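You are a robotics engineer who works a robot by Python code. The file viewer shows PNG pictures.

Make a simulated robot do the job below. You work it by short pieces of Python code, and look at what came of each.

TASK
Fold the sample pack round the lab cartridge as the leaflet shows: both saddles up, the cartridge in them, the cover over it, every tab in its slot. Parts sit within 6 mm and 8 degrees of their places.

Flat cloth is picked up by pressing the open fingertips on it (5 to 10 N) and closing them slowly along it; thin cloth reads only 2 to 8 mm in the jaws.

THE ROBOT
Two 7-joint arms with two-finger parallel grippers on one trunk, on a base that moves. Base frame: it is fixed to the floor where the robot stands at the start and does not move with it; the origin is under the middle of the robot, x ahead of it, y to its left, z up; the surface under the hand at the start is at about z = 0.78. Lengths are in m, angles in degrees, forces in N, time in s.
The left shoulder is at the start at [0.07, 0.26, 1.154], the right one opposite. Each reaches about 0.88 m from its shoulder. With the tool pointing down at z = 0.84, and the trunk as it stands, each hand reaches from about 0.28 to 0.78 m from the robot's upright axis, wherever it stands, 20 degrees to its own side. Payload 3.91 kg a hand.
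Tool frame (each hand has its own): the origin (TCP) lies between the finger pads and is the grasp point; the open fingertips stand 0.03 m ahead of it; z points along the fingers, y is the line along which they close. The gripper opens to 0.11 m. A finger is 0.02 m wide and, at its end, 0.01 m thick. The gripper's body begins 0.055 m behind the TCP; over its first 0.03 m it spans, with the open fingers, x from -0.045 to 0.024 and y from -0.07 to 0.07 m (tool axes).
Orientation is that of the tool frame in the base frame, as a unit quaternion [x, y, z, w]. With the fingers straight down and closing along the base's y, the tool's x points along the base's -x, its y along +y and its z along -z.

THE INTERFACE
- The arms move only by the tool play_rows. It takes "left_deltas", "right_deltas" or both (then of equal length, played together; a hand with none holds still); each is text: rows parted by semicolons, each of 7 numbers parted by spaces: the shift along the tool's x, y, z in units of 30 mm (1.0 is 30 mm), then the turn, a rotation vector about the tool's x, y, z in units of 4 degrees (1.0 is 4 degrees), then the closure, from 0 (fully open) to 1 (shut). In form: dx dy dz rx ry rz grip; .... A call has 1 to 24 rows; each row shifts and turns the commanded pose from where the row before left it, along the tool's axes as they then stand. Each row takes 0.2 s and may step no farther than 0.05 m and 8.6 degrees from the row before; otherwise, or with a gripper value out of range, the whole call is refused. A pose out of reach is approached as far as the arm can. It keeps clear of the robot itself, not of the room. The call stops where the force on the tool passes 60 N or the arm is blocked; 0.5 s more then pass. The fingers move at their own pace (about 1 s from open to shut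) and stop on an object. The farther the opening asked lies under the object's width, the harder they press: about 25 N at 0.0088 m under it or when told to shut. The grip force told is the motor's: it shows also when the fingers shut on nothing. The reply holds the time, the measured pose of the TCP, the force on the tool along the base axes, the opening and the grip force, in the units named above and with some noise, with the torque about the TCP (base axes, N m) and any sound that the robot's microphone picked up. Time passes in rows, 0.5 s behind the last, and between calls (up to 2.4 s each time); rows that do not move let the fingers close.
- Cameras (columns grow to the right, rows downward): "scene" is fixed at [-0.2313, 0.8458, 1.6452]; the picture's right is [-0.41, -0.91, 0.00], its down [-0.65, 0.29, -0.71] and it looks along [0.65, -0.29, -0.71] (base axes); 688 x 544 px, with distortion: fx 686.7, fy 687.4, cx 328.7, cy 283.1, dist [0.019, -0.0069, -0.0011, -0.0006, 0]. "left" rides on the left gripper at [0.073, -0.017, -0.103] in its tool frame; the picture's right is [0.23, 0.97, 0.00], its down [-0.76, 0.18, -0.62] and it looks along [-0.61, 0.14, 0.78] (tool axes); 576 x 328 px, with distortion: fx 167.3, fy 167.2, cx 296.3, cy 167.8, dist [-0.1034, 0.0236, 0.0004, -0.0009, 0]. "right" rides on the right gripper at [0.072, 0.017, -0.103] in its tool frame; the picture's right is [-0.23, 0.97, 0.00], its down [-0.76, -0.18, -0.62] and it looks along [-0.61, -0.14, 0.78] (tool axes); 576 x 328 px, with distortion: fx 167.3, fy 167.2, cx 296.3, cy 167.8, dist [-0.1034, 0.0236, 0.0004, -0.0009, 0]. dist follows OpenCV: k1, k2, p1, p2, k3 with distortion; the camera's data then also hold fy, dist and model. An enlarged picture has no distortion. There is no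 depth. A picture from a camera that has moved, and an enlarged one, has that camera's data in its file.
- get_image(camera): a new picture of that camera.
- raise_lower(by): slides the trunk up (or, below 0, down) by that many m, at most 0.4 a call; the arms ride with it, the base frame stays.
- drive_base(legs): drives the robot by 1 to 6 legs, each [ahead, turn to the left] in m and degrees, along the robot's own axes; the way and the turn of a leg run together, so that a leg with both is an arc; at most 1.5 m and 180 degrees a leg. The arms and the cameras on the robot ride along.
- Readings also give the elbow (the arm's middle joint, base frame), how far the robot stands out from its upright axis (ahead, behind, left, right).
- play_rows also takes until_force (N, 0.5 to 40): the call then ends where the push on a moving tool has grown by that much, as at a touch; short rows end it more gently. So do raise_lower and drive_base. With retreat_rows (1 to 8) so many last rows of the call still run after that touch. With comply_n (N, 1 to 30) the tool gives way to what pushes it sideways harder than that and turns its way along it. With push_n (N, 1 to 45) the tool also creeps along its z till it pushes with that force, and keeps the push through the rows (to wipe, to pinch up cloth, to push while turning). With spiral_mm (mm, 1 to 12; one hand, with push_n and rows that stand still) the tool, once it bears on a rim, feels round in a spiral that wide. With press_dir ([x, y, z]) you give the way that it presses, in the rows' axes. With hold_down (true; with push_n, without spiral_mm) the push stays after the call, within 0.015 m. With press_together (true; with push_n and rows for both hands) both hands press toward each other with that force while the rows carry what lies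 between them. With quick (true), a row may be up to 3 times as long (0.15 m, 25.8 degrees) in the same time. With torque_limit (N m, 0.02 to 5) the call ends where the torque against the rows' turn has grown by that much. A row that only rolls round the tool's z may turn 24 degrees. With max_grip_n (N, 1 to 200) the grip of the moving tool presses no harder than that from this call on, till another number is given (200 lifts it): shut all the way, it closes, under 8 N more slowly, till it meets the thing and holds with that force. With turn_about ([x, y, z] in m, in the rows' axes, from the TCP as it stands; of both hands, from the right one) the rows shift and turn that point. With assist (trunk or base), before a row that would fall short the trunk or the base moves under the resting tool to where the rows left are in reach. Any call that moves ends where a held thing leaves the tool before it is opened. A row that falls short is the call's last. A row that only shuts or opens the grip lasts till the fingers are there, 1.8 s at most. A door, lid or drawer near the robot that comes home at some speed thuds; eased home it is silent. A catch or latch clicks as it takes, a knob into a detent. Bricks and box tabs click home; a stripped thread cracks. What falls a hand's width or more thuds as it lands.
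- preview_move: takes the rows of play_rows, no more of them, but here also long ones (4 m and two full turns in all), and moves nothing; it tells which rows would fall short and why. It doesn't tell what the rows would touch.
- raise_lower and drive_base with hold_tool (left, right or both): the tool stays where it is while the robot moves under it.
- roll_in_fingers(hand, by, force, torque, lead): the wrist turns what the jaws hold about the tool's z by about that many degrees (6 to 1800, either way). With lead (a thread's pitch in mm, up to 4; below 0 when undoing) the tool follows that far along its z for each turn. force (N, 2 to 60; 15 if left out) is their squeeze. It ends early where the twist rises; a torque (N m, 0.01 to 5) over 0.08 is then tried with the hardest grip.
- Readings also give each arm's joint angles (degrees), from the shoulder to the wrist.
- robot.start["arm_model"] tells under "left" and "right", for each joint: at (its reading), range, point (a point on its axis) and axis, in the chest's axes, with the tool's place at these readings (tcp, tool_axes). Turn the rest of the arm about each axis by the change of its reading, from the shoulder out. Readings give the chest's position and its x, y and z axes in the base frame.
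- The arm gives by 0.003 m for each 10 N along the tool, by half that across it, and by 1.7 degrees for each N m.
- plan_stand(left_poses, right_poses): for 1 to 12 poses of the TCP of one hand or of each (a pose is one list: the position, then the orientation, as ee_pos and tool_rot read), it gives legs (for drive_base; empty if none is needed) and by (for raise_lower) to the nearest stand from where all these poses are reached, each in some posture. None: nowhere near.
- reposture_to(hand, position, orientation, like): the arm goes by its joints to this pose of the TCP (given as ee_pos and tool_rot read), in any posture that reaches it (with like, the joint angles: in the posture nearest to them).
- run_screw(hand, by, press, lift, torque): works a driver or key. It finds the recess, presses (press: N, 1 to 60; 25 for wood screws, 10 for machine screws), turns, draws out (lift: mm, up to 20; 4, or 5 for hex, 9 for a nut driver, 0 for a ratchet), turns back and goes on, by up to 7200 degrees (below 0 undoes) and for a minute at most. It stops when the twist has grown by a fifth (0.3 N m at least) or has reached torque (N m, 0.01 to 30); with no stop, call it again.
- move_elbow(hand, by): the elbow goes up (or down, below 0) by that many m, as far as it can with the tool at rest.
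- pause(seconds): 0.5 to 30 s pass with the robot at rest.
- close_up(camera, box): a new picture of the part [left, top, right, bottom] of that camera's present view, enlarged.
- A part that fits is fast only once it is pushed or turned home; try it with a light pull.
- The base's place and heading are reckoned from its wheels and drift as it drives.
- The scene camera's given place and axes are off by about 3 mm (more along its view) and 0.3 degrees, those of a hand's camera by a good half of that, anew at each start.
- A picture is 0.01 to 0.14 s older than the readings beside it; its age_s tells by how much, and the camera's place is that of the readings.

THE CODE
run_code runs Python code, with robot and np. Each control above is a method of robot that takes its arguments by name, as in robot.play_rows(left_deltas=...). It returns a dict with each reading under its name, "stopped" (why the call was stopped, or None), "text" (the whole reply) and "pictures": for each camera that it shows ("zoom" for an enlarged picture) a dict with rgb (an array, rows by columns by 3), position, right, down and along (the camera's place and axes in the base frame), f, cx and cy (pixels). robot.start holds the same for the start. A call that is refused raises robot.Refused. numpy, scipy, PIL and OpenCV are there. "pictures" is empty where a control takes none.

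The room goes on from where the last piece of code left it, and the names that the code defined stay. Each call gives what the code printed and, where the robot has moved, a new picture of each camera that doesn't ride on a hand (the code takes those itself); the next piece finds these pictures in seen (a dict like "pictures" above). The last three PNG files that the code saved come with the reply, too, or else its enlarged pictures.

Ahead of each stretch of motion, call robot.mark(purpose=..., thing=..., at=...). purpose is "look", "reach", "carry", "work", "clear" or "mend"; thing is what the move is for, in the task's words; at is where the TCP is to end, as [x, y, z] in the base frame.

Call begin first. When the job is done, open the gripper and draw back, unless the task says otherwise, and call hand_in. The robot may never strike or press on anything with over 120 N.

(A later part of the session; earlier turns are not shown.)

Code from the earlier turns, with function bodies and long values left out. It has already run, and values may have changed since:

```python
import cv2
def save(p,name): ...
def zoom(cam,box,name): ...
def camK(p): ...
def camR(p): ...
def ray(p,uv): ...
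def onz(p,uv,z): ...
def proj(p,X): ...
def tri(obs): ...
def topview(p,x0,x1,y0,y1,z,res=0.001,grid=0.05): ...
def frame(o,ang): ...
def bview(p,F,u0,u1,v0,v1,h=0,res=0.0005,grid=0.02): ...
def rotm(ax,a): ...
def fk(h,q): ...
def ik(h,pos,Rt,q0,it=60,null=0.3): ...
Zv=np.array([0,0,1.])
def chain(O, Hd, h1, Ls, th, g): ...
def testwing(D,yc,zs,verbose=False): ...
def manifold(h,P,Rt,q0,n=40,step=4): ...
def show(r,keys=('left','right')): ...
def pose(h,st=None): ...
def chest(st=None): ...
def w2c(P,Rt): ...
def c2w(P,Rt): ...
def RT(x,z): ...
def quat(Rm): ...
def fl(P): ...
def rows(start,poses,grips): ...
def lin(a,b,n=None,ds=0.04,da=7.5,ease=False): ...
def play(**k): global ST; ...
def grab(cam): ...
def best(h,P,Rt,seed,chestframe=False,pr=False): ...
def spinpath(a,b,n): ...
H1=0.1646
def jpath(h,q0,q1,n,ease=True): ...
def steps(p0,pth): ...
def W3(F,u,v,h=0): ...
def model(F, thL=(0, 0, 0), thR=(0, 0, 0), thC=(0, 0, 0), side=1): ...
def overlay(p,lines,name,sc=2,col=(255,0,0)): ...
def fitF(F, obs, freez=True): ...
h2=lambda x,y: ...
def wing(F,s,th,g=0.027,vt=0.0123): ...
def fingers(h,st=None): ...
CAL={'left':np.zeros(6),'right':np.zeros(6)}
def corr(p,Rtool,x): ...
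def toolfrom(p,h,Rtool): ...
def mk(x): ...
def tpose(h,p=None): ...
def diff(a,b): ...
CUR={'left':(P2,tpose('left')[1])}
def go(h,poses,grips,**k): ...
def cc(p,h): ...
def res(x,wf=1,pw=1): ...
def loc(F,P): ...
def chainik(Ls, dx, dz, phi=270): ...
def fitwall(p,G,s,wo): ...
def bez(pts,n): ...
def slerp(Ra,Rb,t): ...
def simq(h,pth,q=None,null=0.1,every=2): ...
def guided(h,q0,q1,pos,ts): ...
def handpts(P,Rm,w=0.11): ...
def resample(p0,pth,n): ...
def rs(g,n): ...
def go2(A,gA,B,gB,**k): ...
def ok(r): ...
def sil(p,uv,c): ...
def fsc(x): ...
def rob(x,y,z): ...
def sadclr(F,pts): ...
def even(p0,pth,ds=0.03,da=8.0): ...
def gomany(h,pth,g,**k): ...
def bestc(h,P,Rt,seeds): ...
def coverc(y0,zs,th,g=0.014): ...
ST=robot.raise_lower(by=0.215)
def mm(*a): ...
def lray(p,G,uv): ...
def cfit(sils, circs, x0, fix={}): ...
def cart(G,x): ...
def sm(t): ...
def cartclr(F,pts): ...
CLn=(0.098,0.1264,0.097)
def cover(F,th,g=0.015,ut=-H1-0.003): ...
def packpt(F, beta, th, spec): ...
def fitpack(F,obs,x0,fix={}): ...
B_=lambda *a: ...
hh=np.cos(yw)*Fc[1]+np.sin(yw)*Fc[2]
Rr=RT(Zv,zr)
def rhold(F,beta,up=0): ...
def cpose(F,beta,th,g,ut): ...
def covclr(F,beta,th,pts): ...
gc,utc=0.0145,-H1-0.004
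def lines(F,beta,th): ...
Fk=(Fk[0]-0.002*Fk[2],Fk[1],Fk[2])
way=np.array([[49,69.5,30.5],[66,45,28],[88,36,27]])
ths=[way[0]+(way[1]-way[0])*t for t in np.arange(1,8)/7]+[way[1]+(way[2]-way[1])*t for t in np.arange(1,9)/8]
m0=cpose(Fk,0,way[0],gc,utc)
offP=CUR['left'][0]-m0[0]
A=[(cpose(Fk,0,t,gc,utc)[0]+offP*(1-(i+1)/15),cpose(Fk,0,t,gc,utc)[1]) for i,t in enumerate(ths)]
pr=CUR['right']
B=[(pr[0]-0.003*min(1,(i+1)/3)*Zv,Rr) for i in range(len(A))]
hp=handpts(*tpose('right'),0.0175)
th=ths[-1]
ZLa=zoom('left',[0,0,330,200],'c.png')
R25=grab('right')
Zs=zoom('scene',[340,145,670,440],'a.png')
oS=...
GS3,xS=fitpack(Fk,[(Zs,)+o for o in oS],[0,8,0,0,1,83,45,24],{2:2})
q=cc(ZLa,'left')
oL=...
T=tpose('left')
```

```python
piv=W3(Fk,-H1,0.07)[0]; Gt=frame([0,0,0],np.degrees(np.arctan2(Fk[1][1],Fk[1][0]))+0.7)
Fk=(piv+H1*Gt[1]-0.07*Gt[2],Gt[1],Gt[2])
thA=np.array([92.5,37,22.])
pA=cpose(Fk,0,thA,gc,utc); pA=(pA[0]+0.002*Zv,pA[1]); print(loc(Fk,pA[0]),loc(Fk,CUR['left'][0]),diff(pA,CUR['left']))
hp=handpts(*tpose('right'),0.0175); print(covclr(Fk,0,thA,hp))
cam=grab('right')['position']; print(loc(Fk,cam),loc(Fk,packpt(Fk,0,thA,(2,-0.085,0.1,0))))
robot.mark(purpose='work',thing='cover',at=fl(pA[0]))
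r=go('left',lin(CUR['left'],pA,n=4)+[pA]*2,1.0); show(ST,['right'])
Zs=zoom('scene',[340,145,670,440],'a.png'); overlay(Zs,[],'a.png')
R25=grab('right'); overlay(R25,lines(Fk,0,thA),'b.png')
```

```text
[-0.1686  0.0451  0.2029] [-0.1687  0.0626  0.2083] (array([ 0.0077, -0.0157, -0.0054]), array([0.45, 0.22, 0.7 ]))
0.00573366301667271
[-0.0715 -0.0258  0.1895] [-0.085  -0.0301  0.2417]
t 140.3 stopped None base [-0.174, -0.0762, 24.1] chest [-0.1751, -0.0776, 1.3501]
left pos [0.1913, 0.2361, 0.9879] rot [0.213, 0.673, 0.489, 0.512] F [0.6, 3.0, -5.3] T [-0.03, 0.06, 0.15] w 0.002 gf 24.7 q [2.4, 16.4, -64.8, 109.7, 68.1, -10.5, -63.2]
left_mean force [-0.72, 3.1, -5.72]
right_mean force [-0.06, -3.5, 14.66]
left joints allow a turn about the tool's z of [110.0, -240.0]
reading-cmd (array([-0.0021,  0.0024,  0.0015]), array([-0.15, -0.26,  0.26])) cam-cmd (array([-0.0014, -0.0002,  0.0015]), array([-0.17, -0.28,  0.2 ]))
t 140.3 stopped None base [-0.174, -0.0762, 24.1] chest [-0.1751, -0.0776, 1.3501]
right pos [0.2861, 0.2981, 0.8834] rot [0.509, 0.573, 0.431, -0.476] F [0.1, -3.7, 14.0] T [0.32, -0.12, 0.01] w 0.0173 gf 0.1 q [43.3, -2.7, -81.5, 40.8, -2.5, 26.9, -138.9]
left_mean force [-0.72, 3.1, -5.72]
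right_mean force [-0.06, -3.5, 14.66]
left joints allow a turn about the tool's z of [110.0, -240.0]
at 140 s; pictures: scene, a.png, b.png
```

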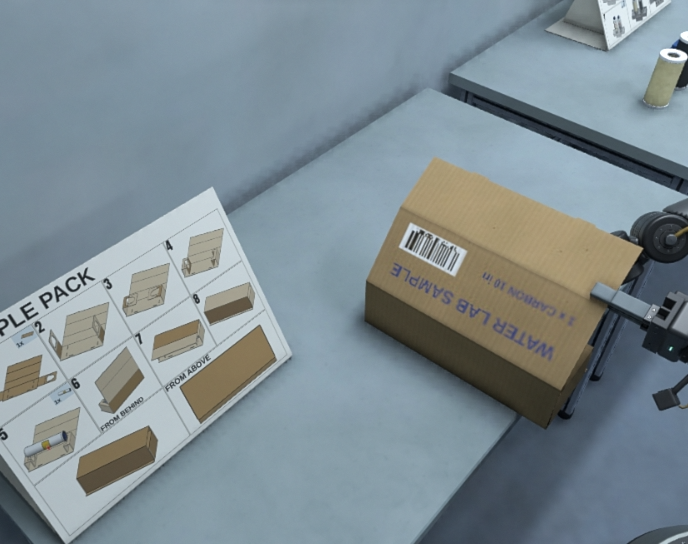

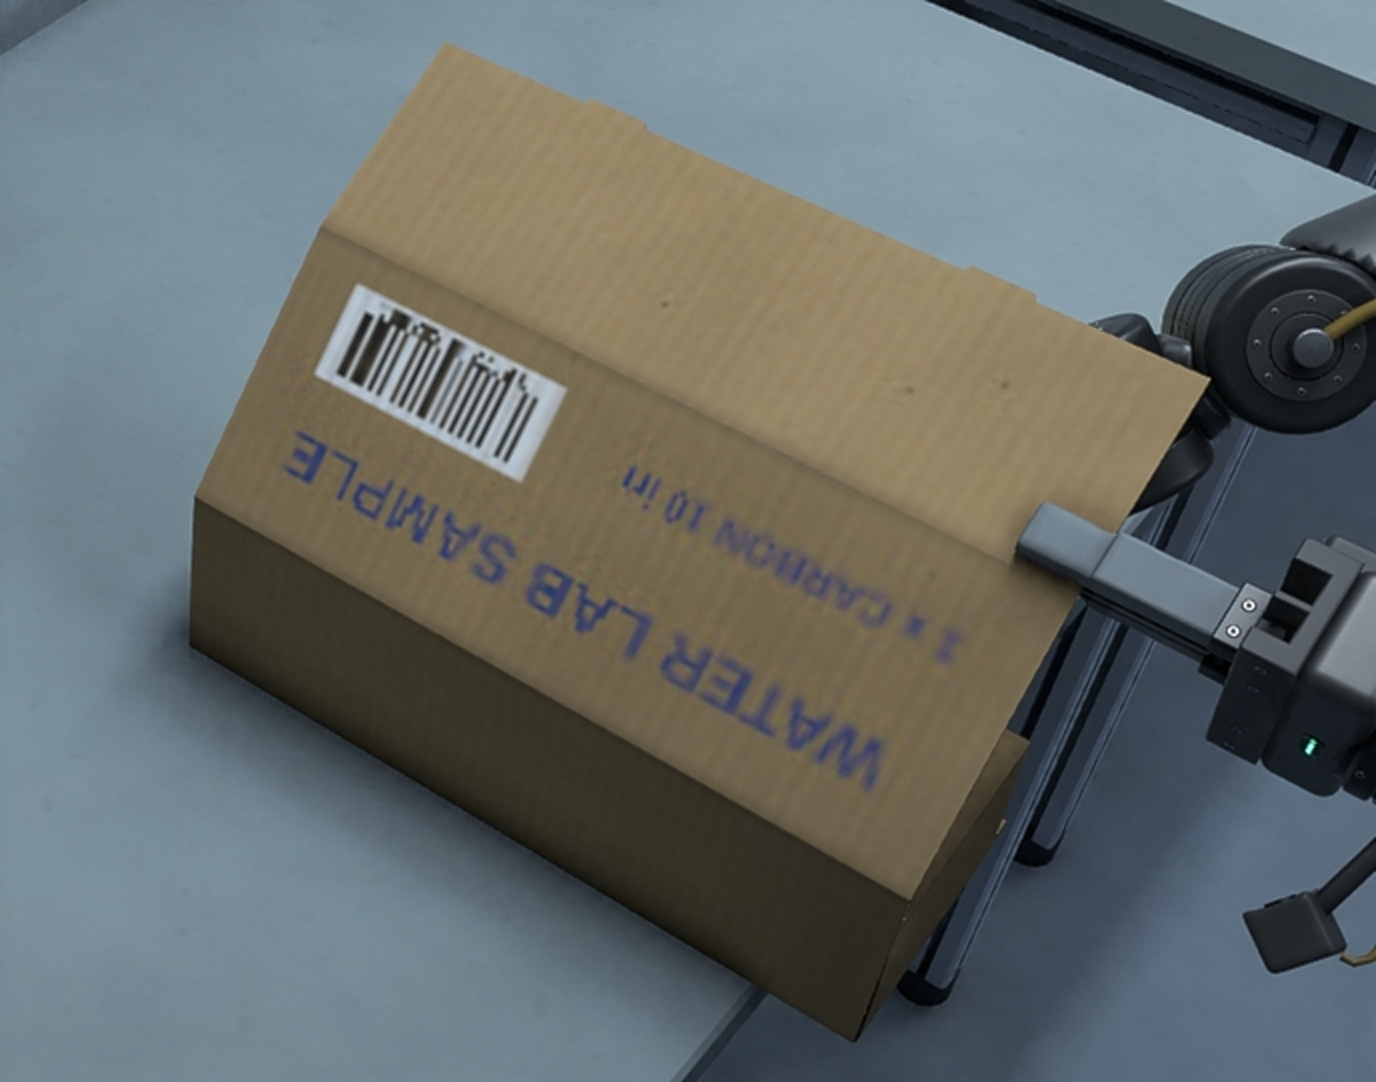

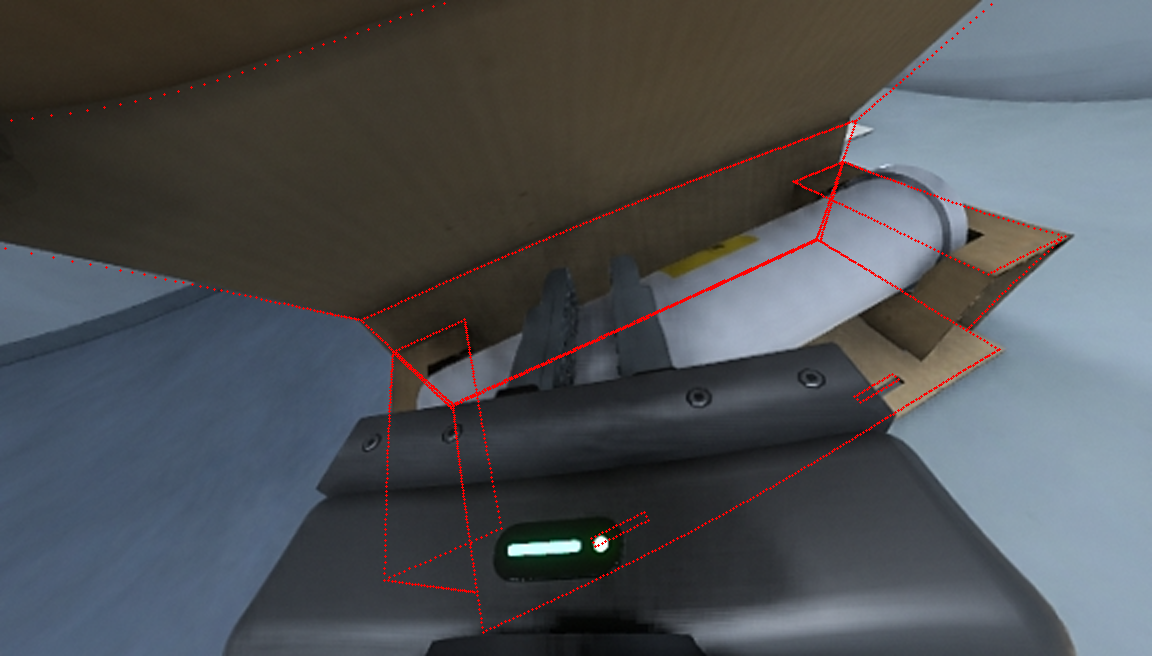

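```python
Tr=tpose('right'); pr=CUR['right']
P1=np.r_[pr[0][:2],Tr[0][2]+0.004]; Pend=P1-0.20*hh+0.012*Zv
ts=np.arange(1,9)/8
B=[(P1-0.002*Zv,Rr)]+[(P1+(Pend-P1)*(0.4*t+0.6*sm(t))+0.004*np.sin(np.pi*t)*Zv,Rr) for t in ts]+[(Pend,Rr)]*6
thB=np.array([89.,60,56])
ss=np.r_[0,0,0,0,0.02,np.linspace(0.08,1,10)]
A=[];thl=[]
for s in ss:
    t=thA+(thB-thA)*s; thl.append(t); P,Rm=cpose(Fk,0,t,gc,utc); A.append((P+0.002*(1-s)*Zv,Rm))
print(steps(CUR['left'],A),steps(pr,B),[round(covclr(Fk,0,t,handpts(*b,0.0175))*1000) for t,b in zip(thl,B)])
pv=robot.preview_move(left_deltas=rows(CUR['left'],A,1),right_deltas=rows(pr,B,0.84))['text']; print(pv)
```

```text
(np.float64(0.0054319287195036476), np.float64(5.468888888888904)) (np.float64(0.03210852910793167), np.float64(0.0)) [2, 6, 13, 27, 53, 78, 98, 91, 84, 71, 59, 47, 38, 33, 32]
every row is in reach
at 140 s; pictures: scene
```

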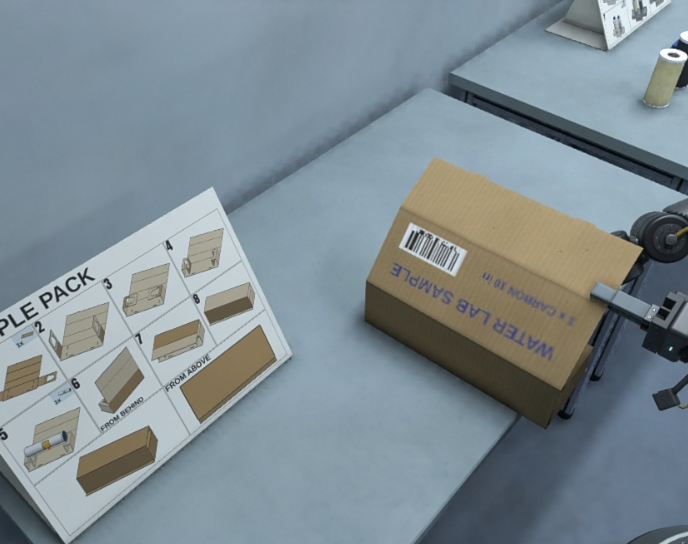

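```python
robot.mark(purpose='work',thing='cover',at=fl(cpose(Fk,0,(90,90,90),gc,utc)[0]))
r=go2(A,1.0,B,0.84)
Zs=zoom('scene',[340,165,670,440],'a.png'); overlay(Zs,[],'a.png')
ZRa=zoom('right',[130,20,480,220],'b.png'); overlay(ZRa,lines(Fk,0,thB),'b.png')
ZLa=zoom('left',[100,0,400,200],'c.png'); overlay(cc(ZLa,'left'),lines(Fk,0,thB),'c.png')
```

```text
t 143.7 stopped None base [-0.174, -0.0762, 24.1] chest [-0.1727, -0.0783, 1.3523]
left pos [0.2023, 0.2146, 0.9392] rot [0.496, 0.505, 0.665, 0.236] F [1.2, 0.2, -2.0] T [-0.25, -0.14, -0.01] w 0.002 gf 25.1 q [3.2, 12.9, -67.5, 97.3, 69.0, -6.3, -108.9]
right pos [0.3076, 0.0986, 0.9002] rot [0.515, 0.576, 0.422, -0.475] F [-0.4, 0.1, 0.3] T [0.0, 0.03, -0.01] w 0.0175 gf 0.0 q [38.0, 30.6, -81.2, 80.3, -2.2, 20.4, -138.0]
left joints allow a turn about the tool's z of [60.0, -290.0]
right joints allow a turn about the tool's z of [360.0, -70.0]
left cam-cmd (array([-0.0002,  0.0003,  0.0001]), array([-0.17,  0.17,  0.07]))
right cam-cmd (array([ 0.0012, -0.0025,  0.0007]), array([-0.17,  0.17, -0.34]))
at 144 s; pictures: scene, a.png, b.png, c.png
```

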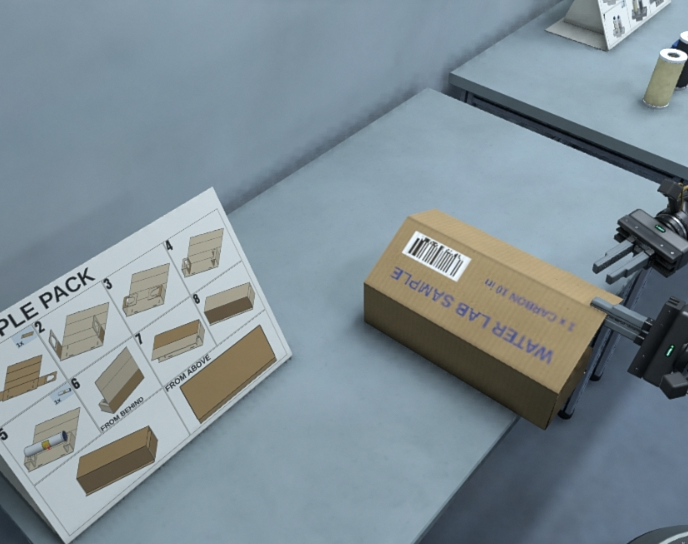

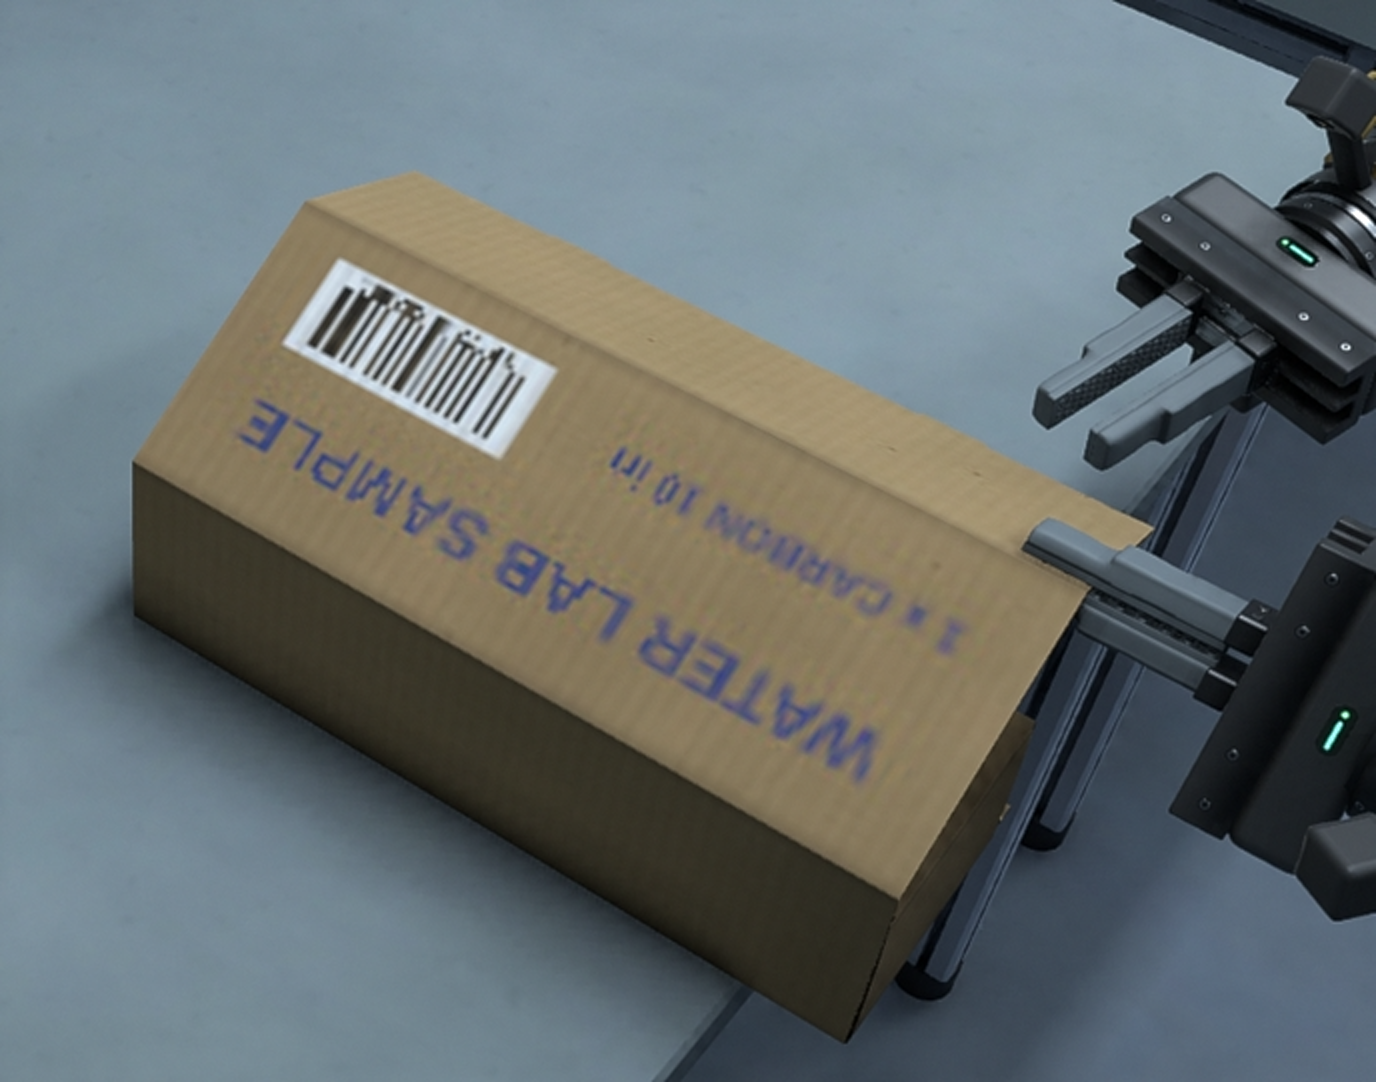

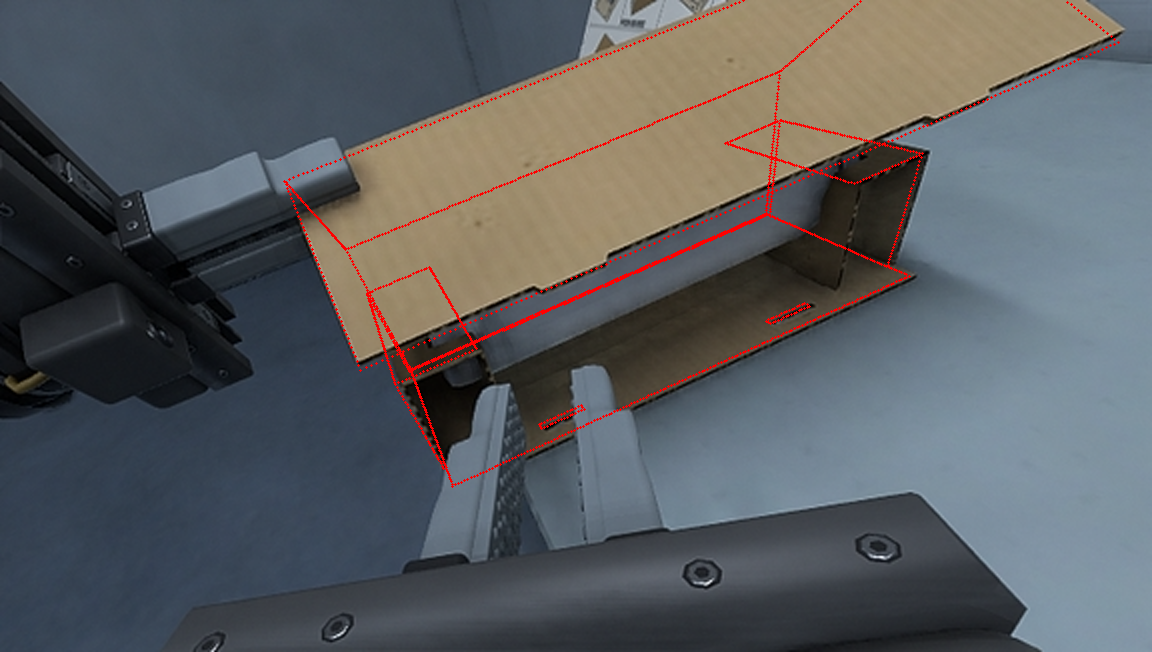

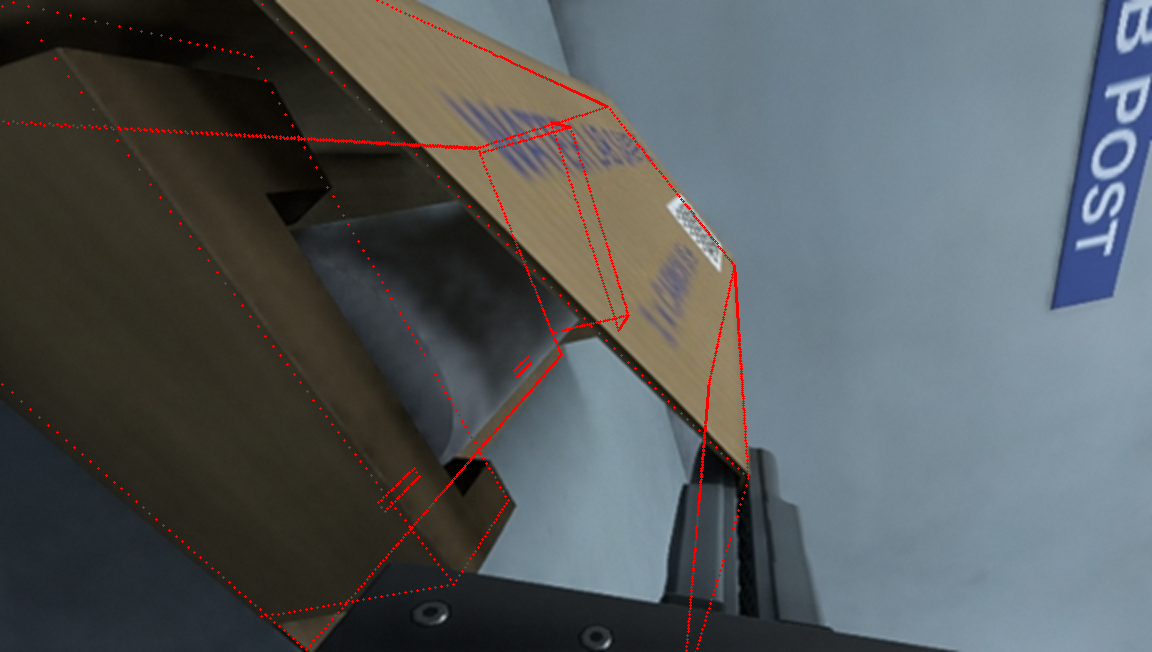

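```python
thP=chainik(CLn,-(0.1425-0.012),0.0985+0.012,271); print(thP)
ths=[thB+(thP-thB)*t for t in np.arange(1,12)/11]
A=[cpose(Fk,0,t,gc,utc) for t in ths]
print(steps(CUR['left'],A),[(loc(Fk,packpt(Fk,0,t,(2,0,0.1,0)))[1:]*1000).round(0).tolist() for t in ths])
hp=handpts(*tpose('right'),0.0175); print([round(covclr(Fk,0,t,hp)*1000) for t in ths])
pv=robot.preview_move(left_deltas=rows(CUR['left'],A+[(A[-1][0]-0.012*Zv,A[-1][1])],1))['text']; print(pv)
if pv.startswith('every'):
    r=go('left',A+[A[-1]]*2,1.0)
    ZRa=zoom('right',[210,70,420,190],'b.png'); overlay(ZRa,lines(Fk,0,thP),'b.png')
    ZLa=zoom('left',[150,30,400,200],'c.png'); overlay(cc(ZLa,'left'),lines(Fk,0,thP),'c.png')
    Zs=zoom('scene',[340,200,670,440],'a.png'); overlay(Zs,[],'a.png')
```

```text
[92.7671 81.5055 96.7274]
(np.float64(0.006208266050065996), np.float64(6.000000000000038)) [[-53.0, 106.0], [-50.0, 93.0], [-46.0, 80.0], [-41.0, 68.0], [-35.0, 57.0], [-29.0, 46.0], [-21.0, 37.0], [-13.0, 28.0], [-4.0, 21.0], [4.0, 14.0], [14.0, 9.0]]
[40, 44, 52, 62, 74, 84, 92, 98, 102, 100, 100]
every row is in reach
t 146.3 stopped None base [-0.174, -0.0762, 24.1] chest [-0.173, -0.0785, 1.3525]
left pos [0.2056, 0.2048, 0.8775] rot [0.688, 0.152, 0.69, -0.162] F [0.4, -0.9, 1.2] T [-0.4, 0.29, -0.12] w 0.002 gf 24.9 q [5.5, 9.3, -71.8, 78.7, 71.8, -1.9, -160.7]
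left_mean force [-0.05, -0.52, 0.2]
right_mean force [0.03, 0.0, 0.04]
left joints allow a turn about the tool's z of [10.0, -260.0]
reading-cmd (array([-0.0021,  0.0006, -0.0005]), array([-0.07, -0.41, -0.2 ])) cam-cmd (array([-0.0001, -0.0008, -0.0023]), array([-0.14, -0.41, -0.22]))
at 146 s; pictures: scene, b.png, c.png, a.png
```

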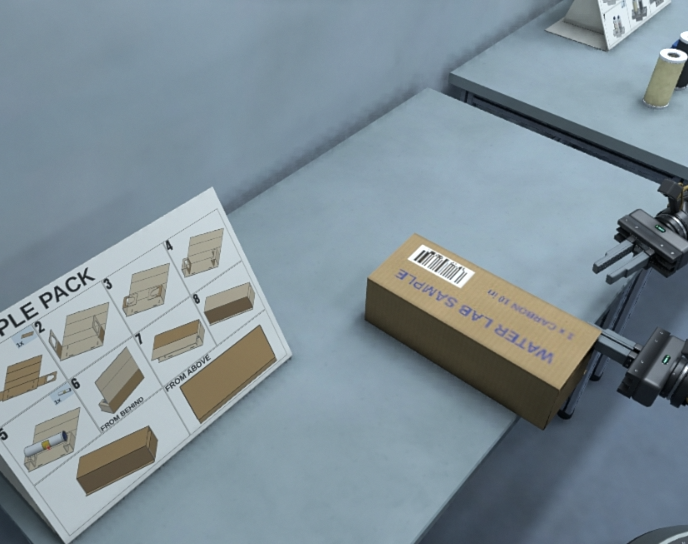

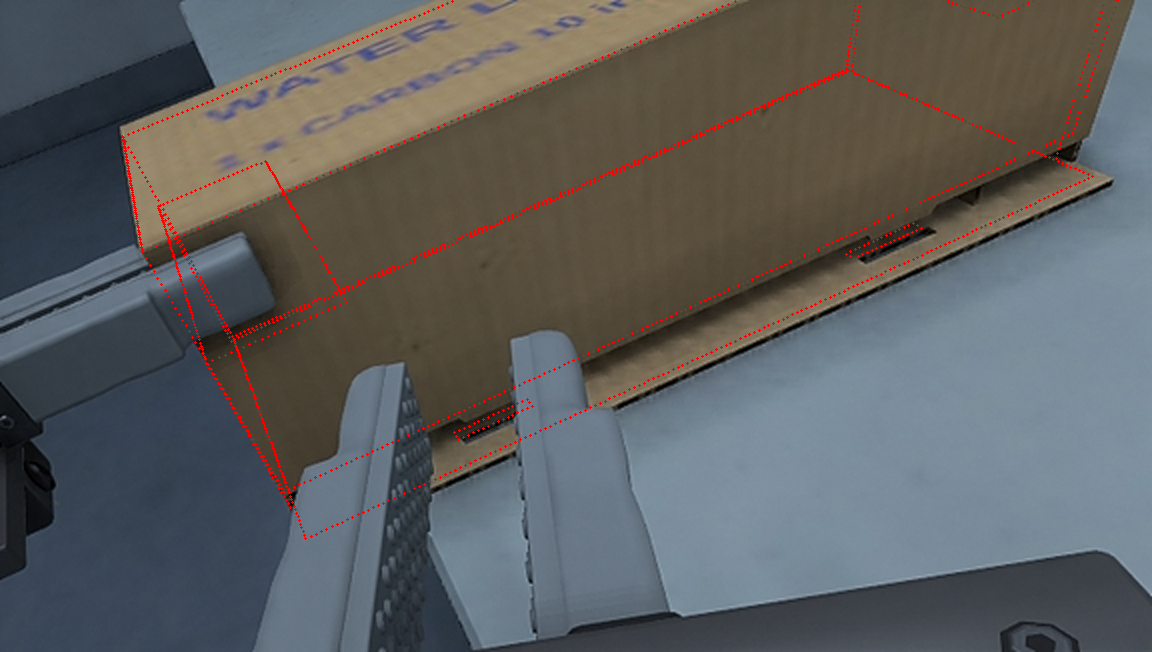

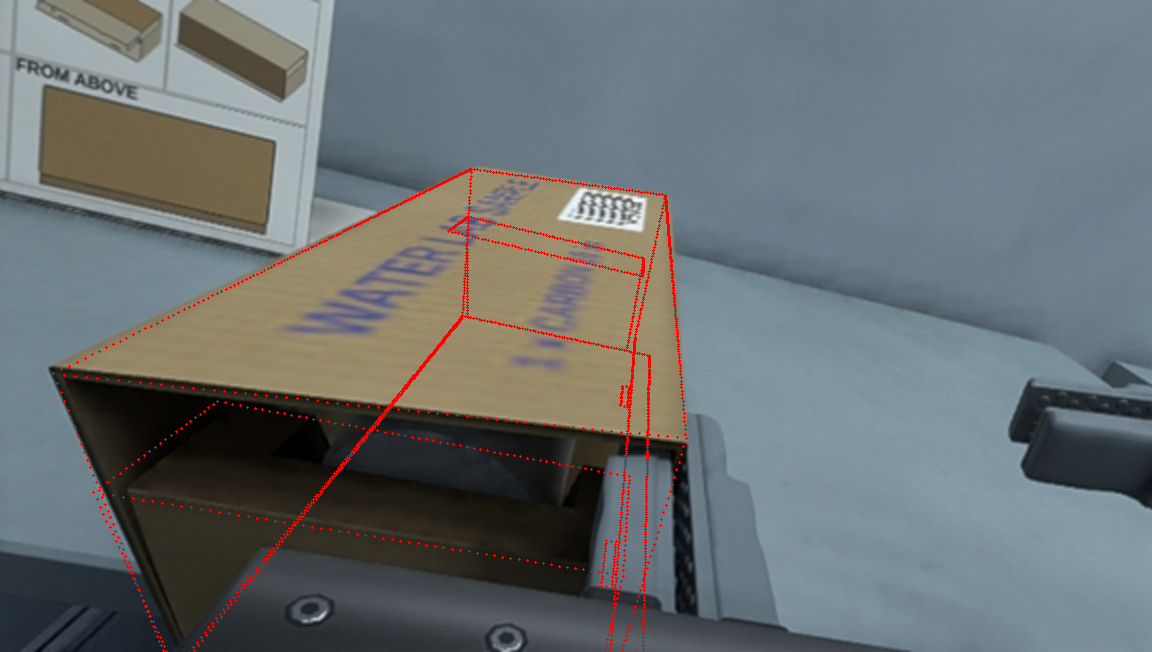

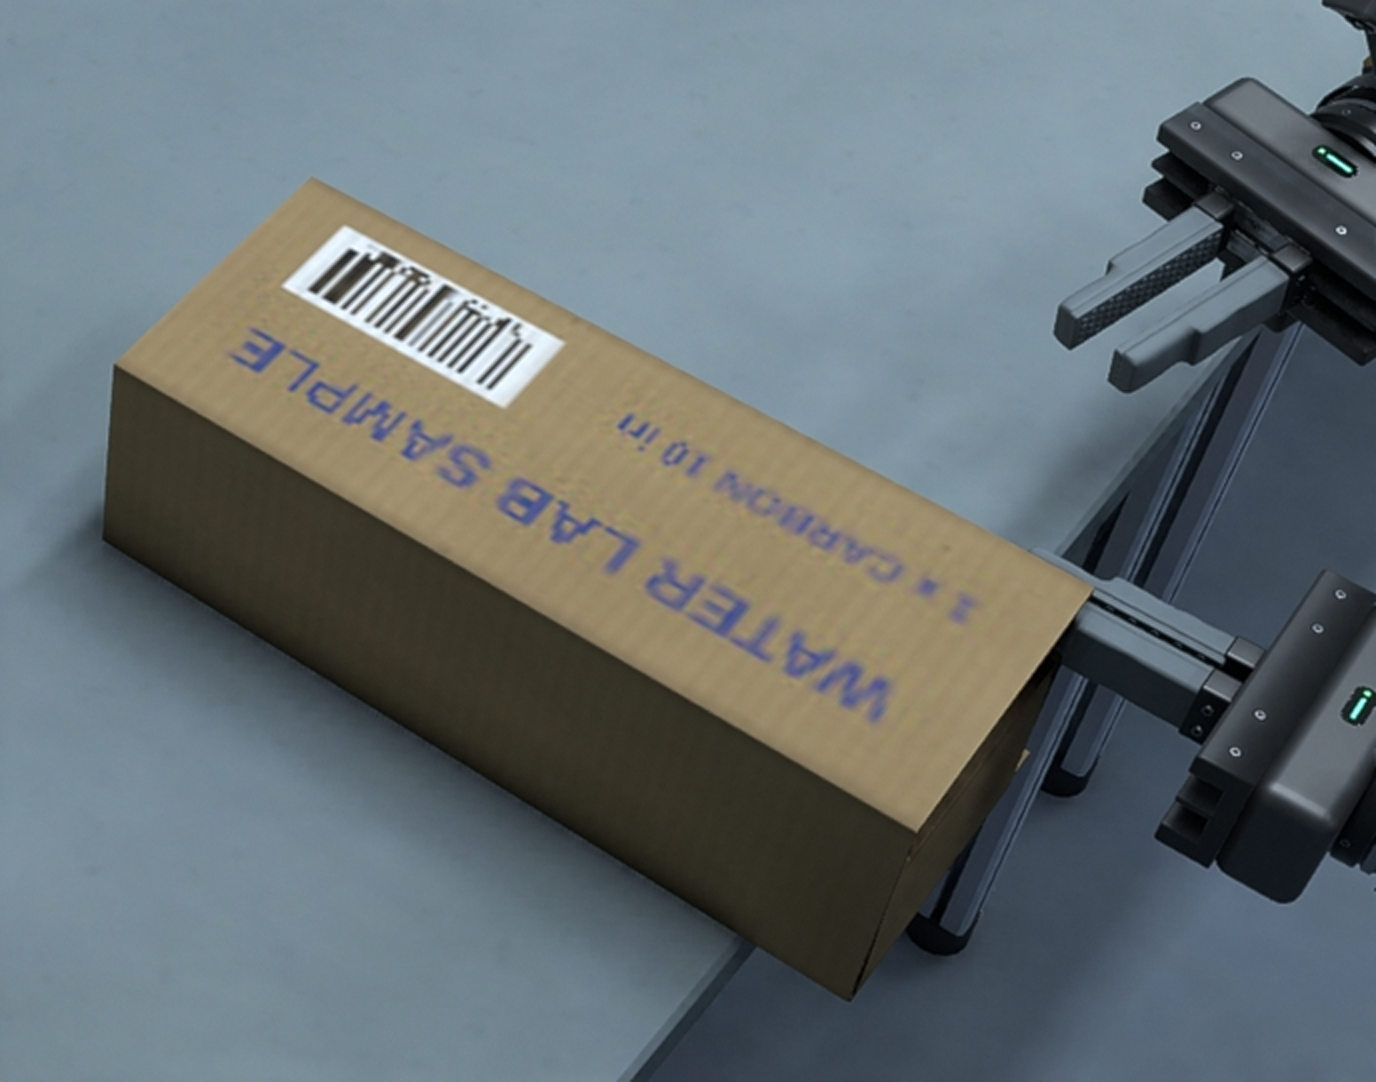

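```python
Zt1=zoom('right',[265,125,335,175],'a.png'); overlay(Zt1,[],'a.png')
Zt2=zoom('right',[345,80,425,130],'b.png'); overlay(Zt2,[],'b.png')
```

```text
at 146 s; pictures: a.png, b.png
```

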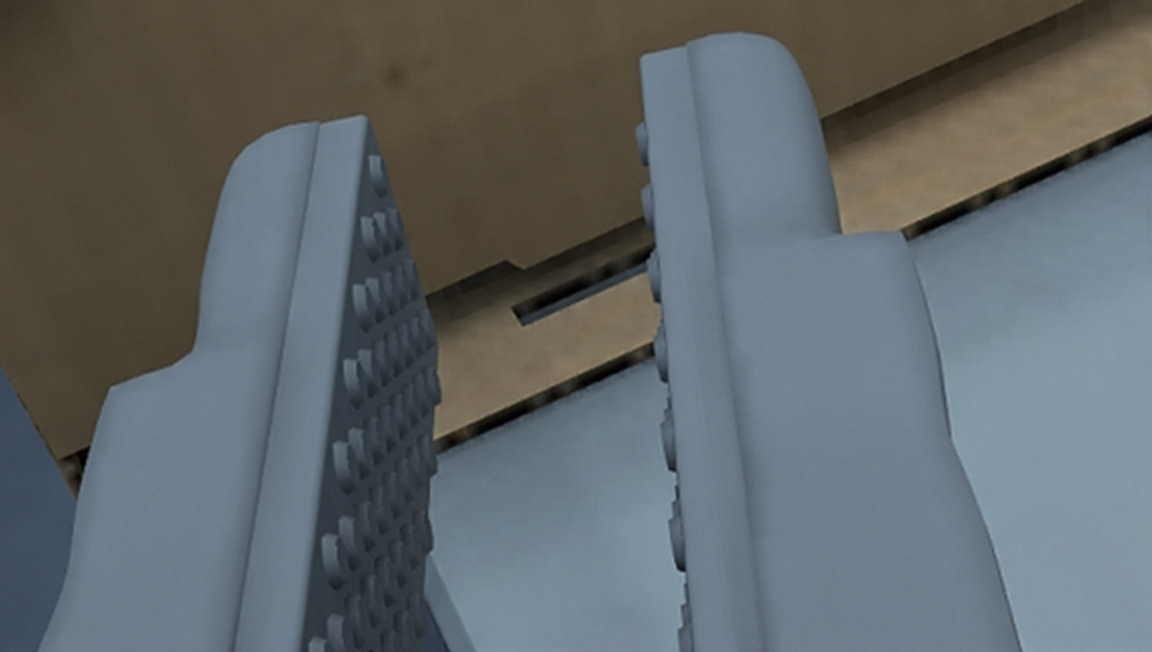

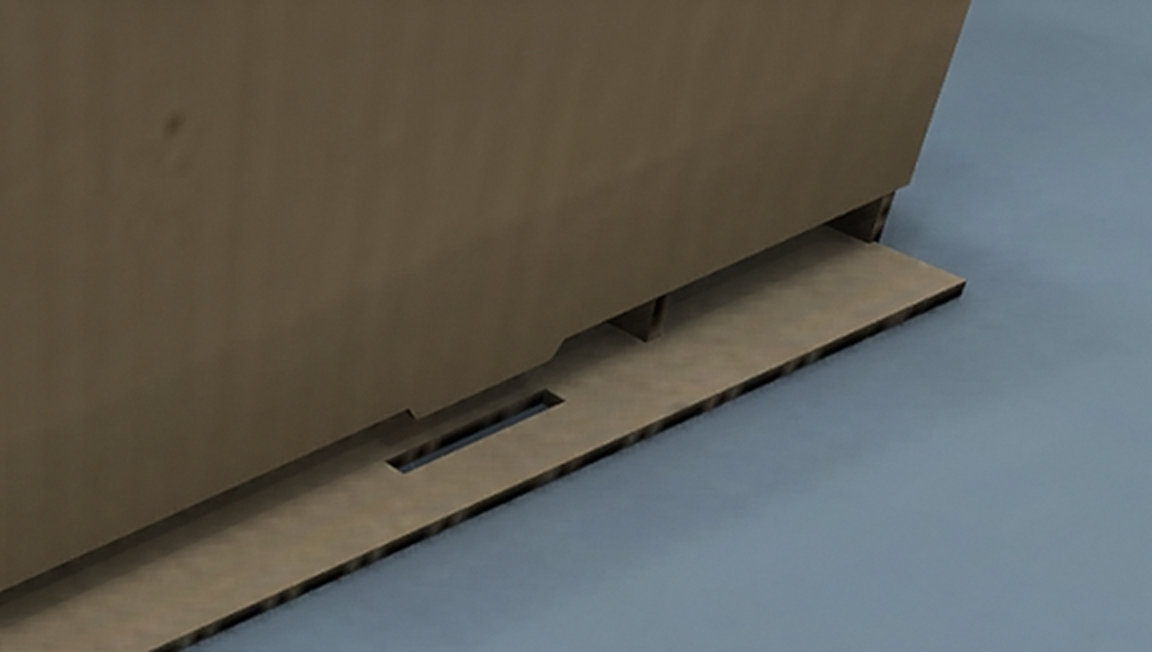

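```python
import inspect
print(Fk)
print(CUR)
p=robot.get_image(camera='right')
from PIL import Image
Image.fromarray(p['pictures']['right']['rgb']).resize((1152,656),Image.LANCZOS).save('r.png')
p2=robot.get_image(camera='left')
Image.fromarray(p2['pictures']['left']['rgb']).resize((1152,656),Image.LANCZOS).save('l.png')
p3=robot.get_image(camera='scene')
Image.fromarray(p3['pictures']['scene']['rgb']).resize((1376,1088),Image.LANCZOS).save('s.png')
```

```text
(array([0.3647, 0.2667, 0.7835]), array([0.8998, 0.4363, 0.    ]), array([-0.4363,  0.8998,  0.    ]))
{'left': (array([0.2077, 0.2042, 0.878 ]), array([[ 0.0076,  0.4362,  0.8998],
       [-0.0157, -0.8997,  0.4363],
       [ 0.9998, -0.0175,  0.    ]])), 'right': (array([0.3076, 0.1016, 0.9   ]), array([[-0.0222,  0.9932, -0.114 ],
       [ 0.1895,  0.1161,  0.975 ],
       [ 0.9816,  0.    , -0.1908]]))}
at 146 s; pictures: r.png, l.png, s.png
```

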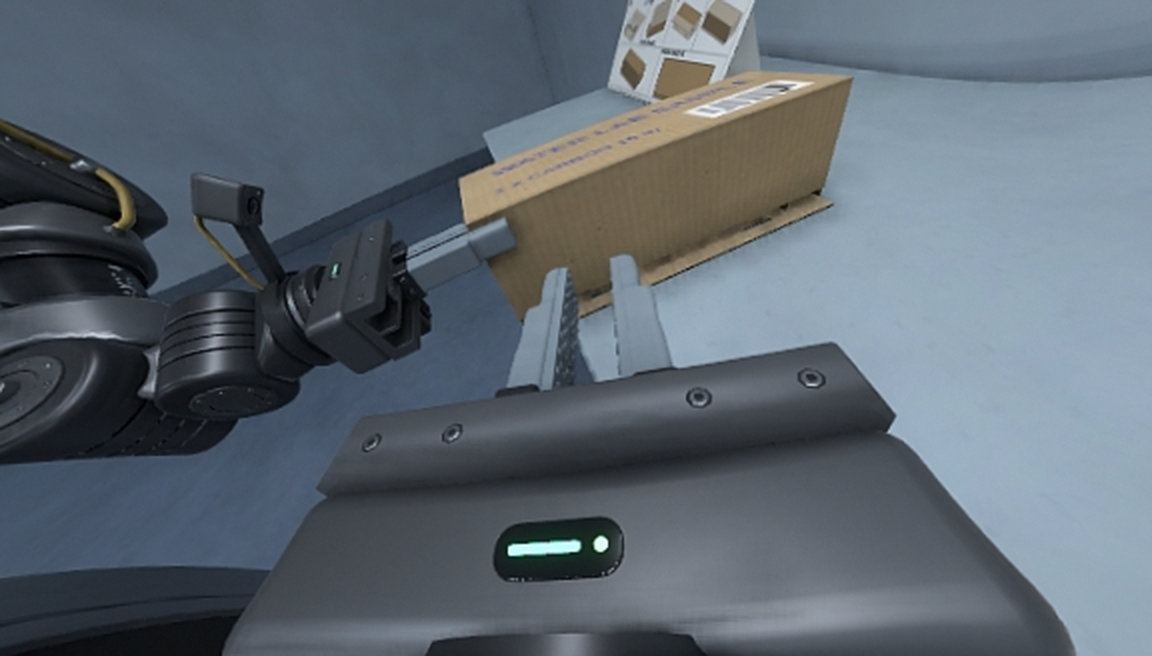

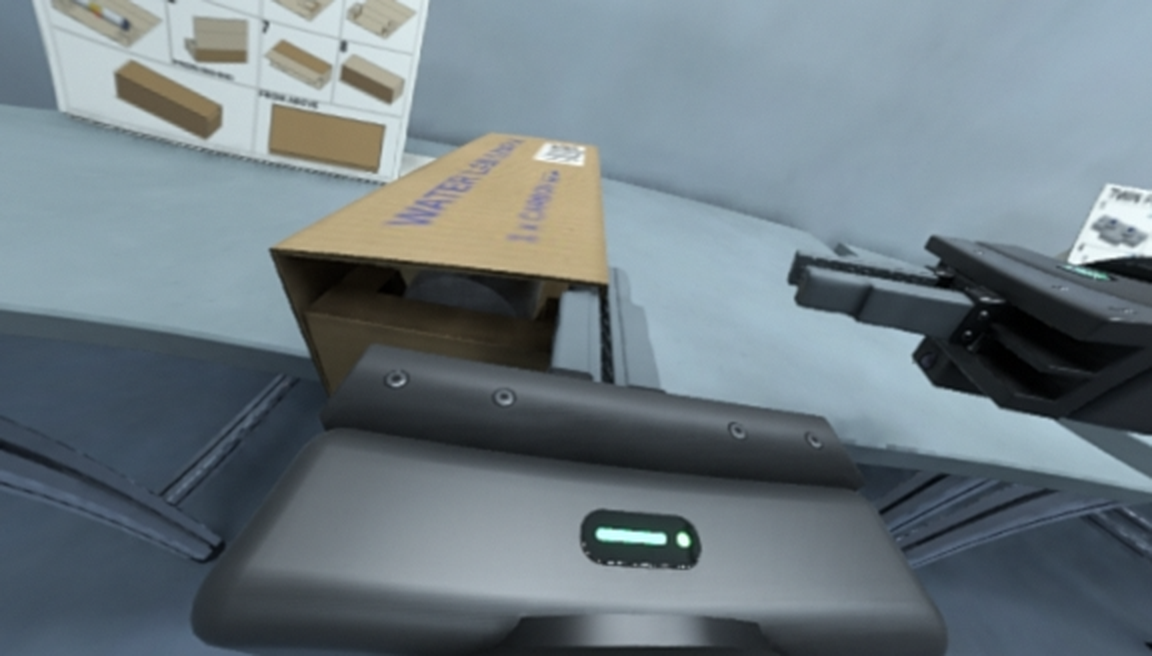

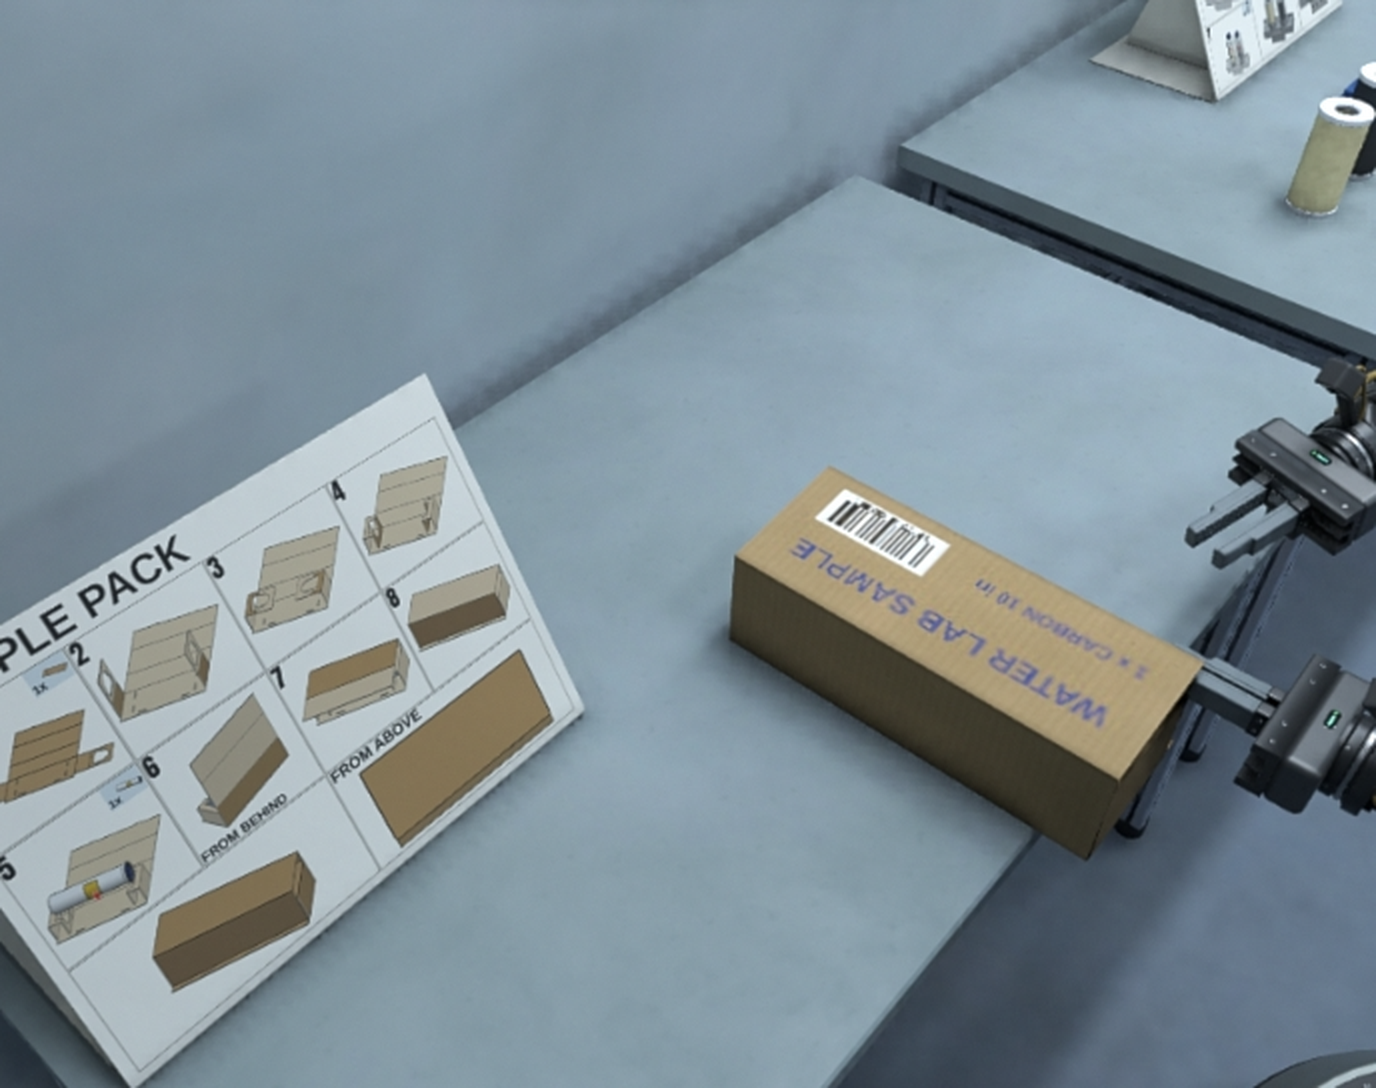

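```python
Zt2=zoom('right',[345,80,425,130],'z2.png')
Zt1=zoom('right',[265,125,335,175],'z1.png')
print(Zt2['rgb'].shape, Zt1['rgb'].shape)
print(CAL)
print(loc(Fk,tpose('left')[0]), loc(Fk,CUR['left'][0]))
```

```text
(326, 576, 3) (326, 576, 3)
{'left': array([ 0.002 , -0.0032, -0.002 , -0.002 , -0.001 , -0.001 ]), 'right': array([0., 0., 0., 0., 0., 0.])}
[-0.1691  0.0115  0.0922] [-0.1686  0.0123  0.0945]
at 146 s; pictures: z2.png, z1.png
```

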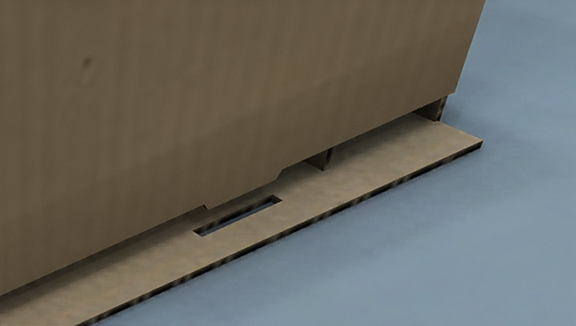

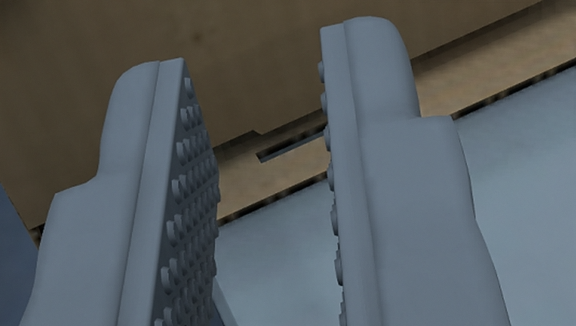

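```python
from scipy.optimize import least_squares
obsb=[(Zt2,B_(69.2,18.3,0),(386,462)),(Zt2,B_(69.2,13.8,0),(403,473)),(Zt2,B_(99.5,18.3,0),(546,389)),(Zt2,B_(99.5,13.8,0),(565,401)),(Zt2,B_(164.6,0,0),(966,281)),
(Zt1,B_(-99.5,18.3,0),(511,308)),(Zt1,B_(-99.5,13.8,0),(523,326))]
Fb,xb=fitpack(Fk,obsb,[0,-4,0,0,0,92.8,81.5,96.7],fix={4:0,5:92.8,6:81.5,7:96.7})
def ray(p,uv):
    x,y=h2(*uv); d=np.array(p['along'])+(x-p['cx'])/p['f']*np.array(p['right'])+(y-p['cy'])/p['f']*np.array(p['down']); return np.array(p['position']),d/np.linalg.norm(d)
def atu(F,p,uv,u):
    o,d=ray(p,uv); t=(u-(o-F[0])@F[1])/(d@F[1]); return loc(F,o+t*d)*1000
def atv(F,p,uv,v):
    o,d=ray(p,uv); t=(v-(o-F[0])@F[2])/(d@F[2]); return loc(F,o+t*d)*1000
print('cam',loc(Fb,np.array(Zt2['position']))*1000)
print('shoulder far',atu(Fb,Zt2,(910,183),H1))
for nm,p,uv in [('tip1',Zt2,(415,419)),('tip2',Zt2,(553,357)),('root1',Zt2,(408,408)),('root2',Zt2,(567,338)),('nroot',Zt1,(507,260)),('ntip',Zt1,(522,270)),('ncorner',Zt1,(56,459)),('sh',Zt2,(910,183))]:
    print(nm,[atv(Fb,p,uv,v).round(1) for v in (0.010,0.013,0.016)])
Image.fromarray(cv2.resize(Zt2['rgb'],None,fx=2,fy=2,interpolation=cv2.INTER_CUBIC)).save('z2.png')
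Image.fromarray(cv2.resize(Zt1['rgb'],None,fx=2,fy=2,interpolation=cv2.INTER_CUBIC)).save('z1.png')
print(loc(Fb,tpose('left')[0])*1000)
```

```text
du dv dz yaw tilt th [ 0.6 -6.2  1.  -0.6 -0.  92.8 81.5 96.7] 
 [ 1.8 -1.2  2.3 -0.8 -0.6  0.5 -0.5  0.  -1.6  1.3 -0.4 -0.1 -0.8  0.2]
cam [-135.1437 -209.4773  206.7931]
shoulder far [164.6     14.9036  11.8628]
tip1 [array([65.7, 10. , 13.3]), array([68.4, 13. , 10.7]), array([71.1, 16. ,  8. ])]
tip2 [array([91.3, 10. , 13.3]), array([94.4, 13. , 10.7]), array([97.5, 16. ,  8.1])]
root1 [array([64., 10., 16.]), array([66.7, 13. , 13.4]), array([69.4, 16. , 10.8])]
root2 [array([93.4, 10. , 15.8]), array([96.5, 13. , 13.2]), array([99.6, 16. , 10.6])]
nroot [array([-99.1,  10. ,  15.7]), array([-98.6,  13. ,  13.1]), array([-98.1,  16. ,  10.4])]
ntip [array([-97.6,  10. ,  12.9]), array([-97.1,  13. ,  10.3]), array([-96.6,  16. ,   7.6])]
ncorner [array([-164.8,   10. ,   16.1]), array([-165.2,   13. ,   13.5]), array([-165.6,   16. ,   10.9])]
sh [array([158. ,  10. ,  16.1]), array([162.1,  13. ,  13.5]), array([166.1,  16. ,  10.9])]
[-169.7847   16.0894   91.2415]
at 146 s; pictures: z2.png, z1.png
```

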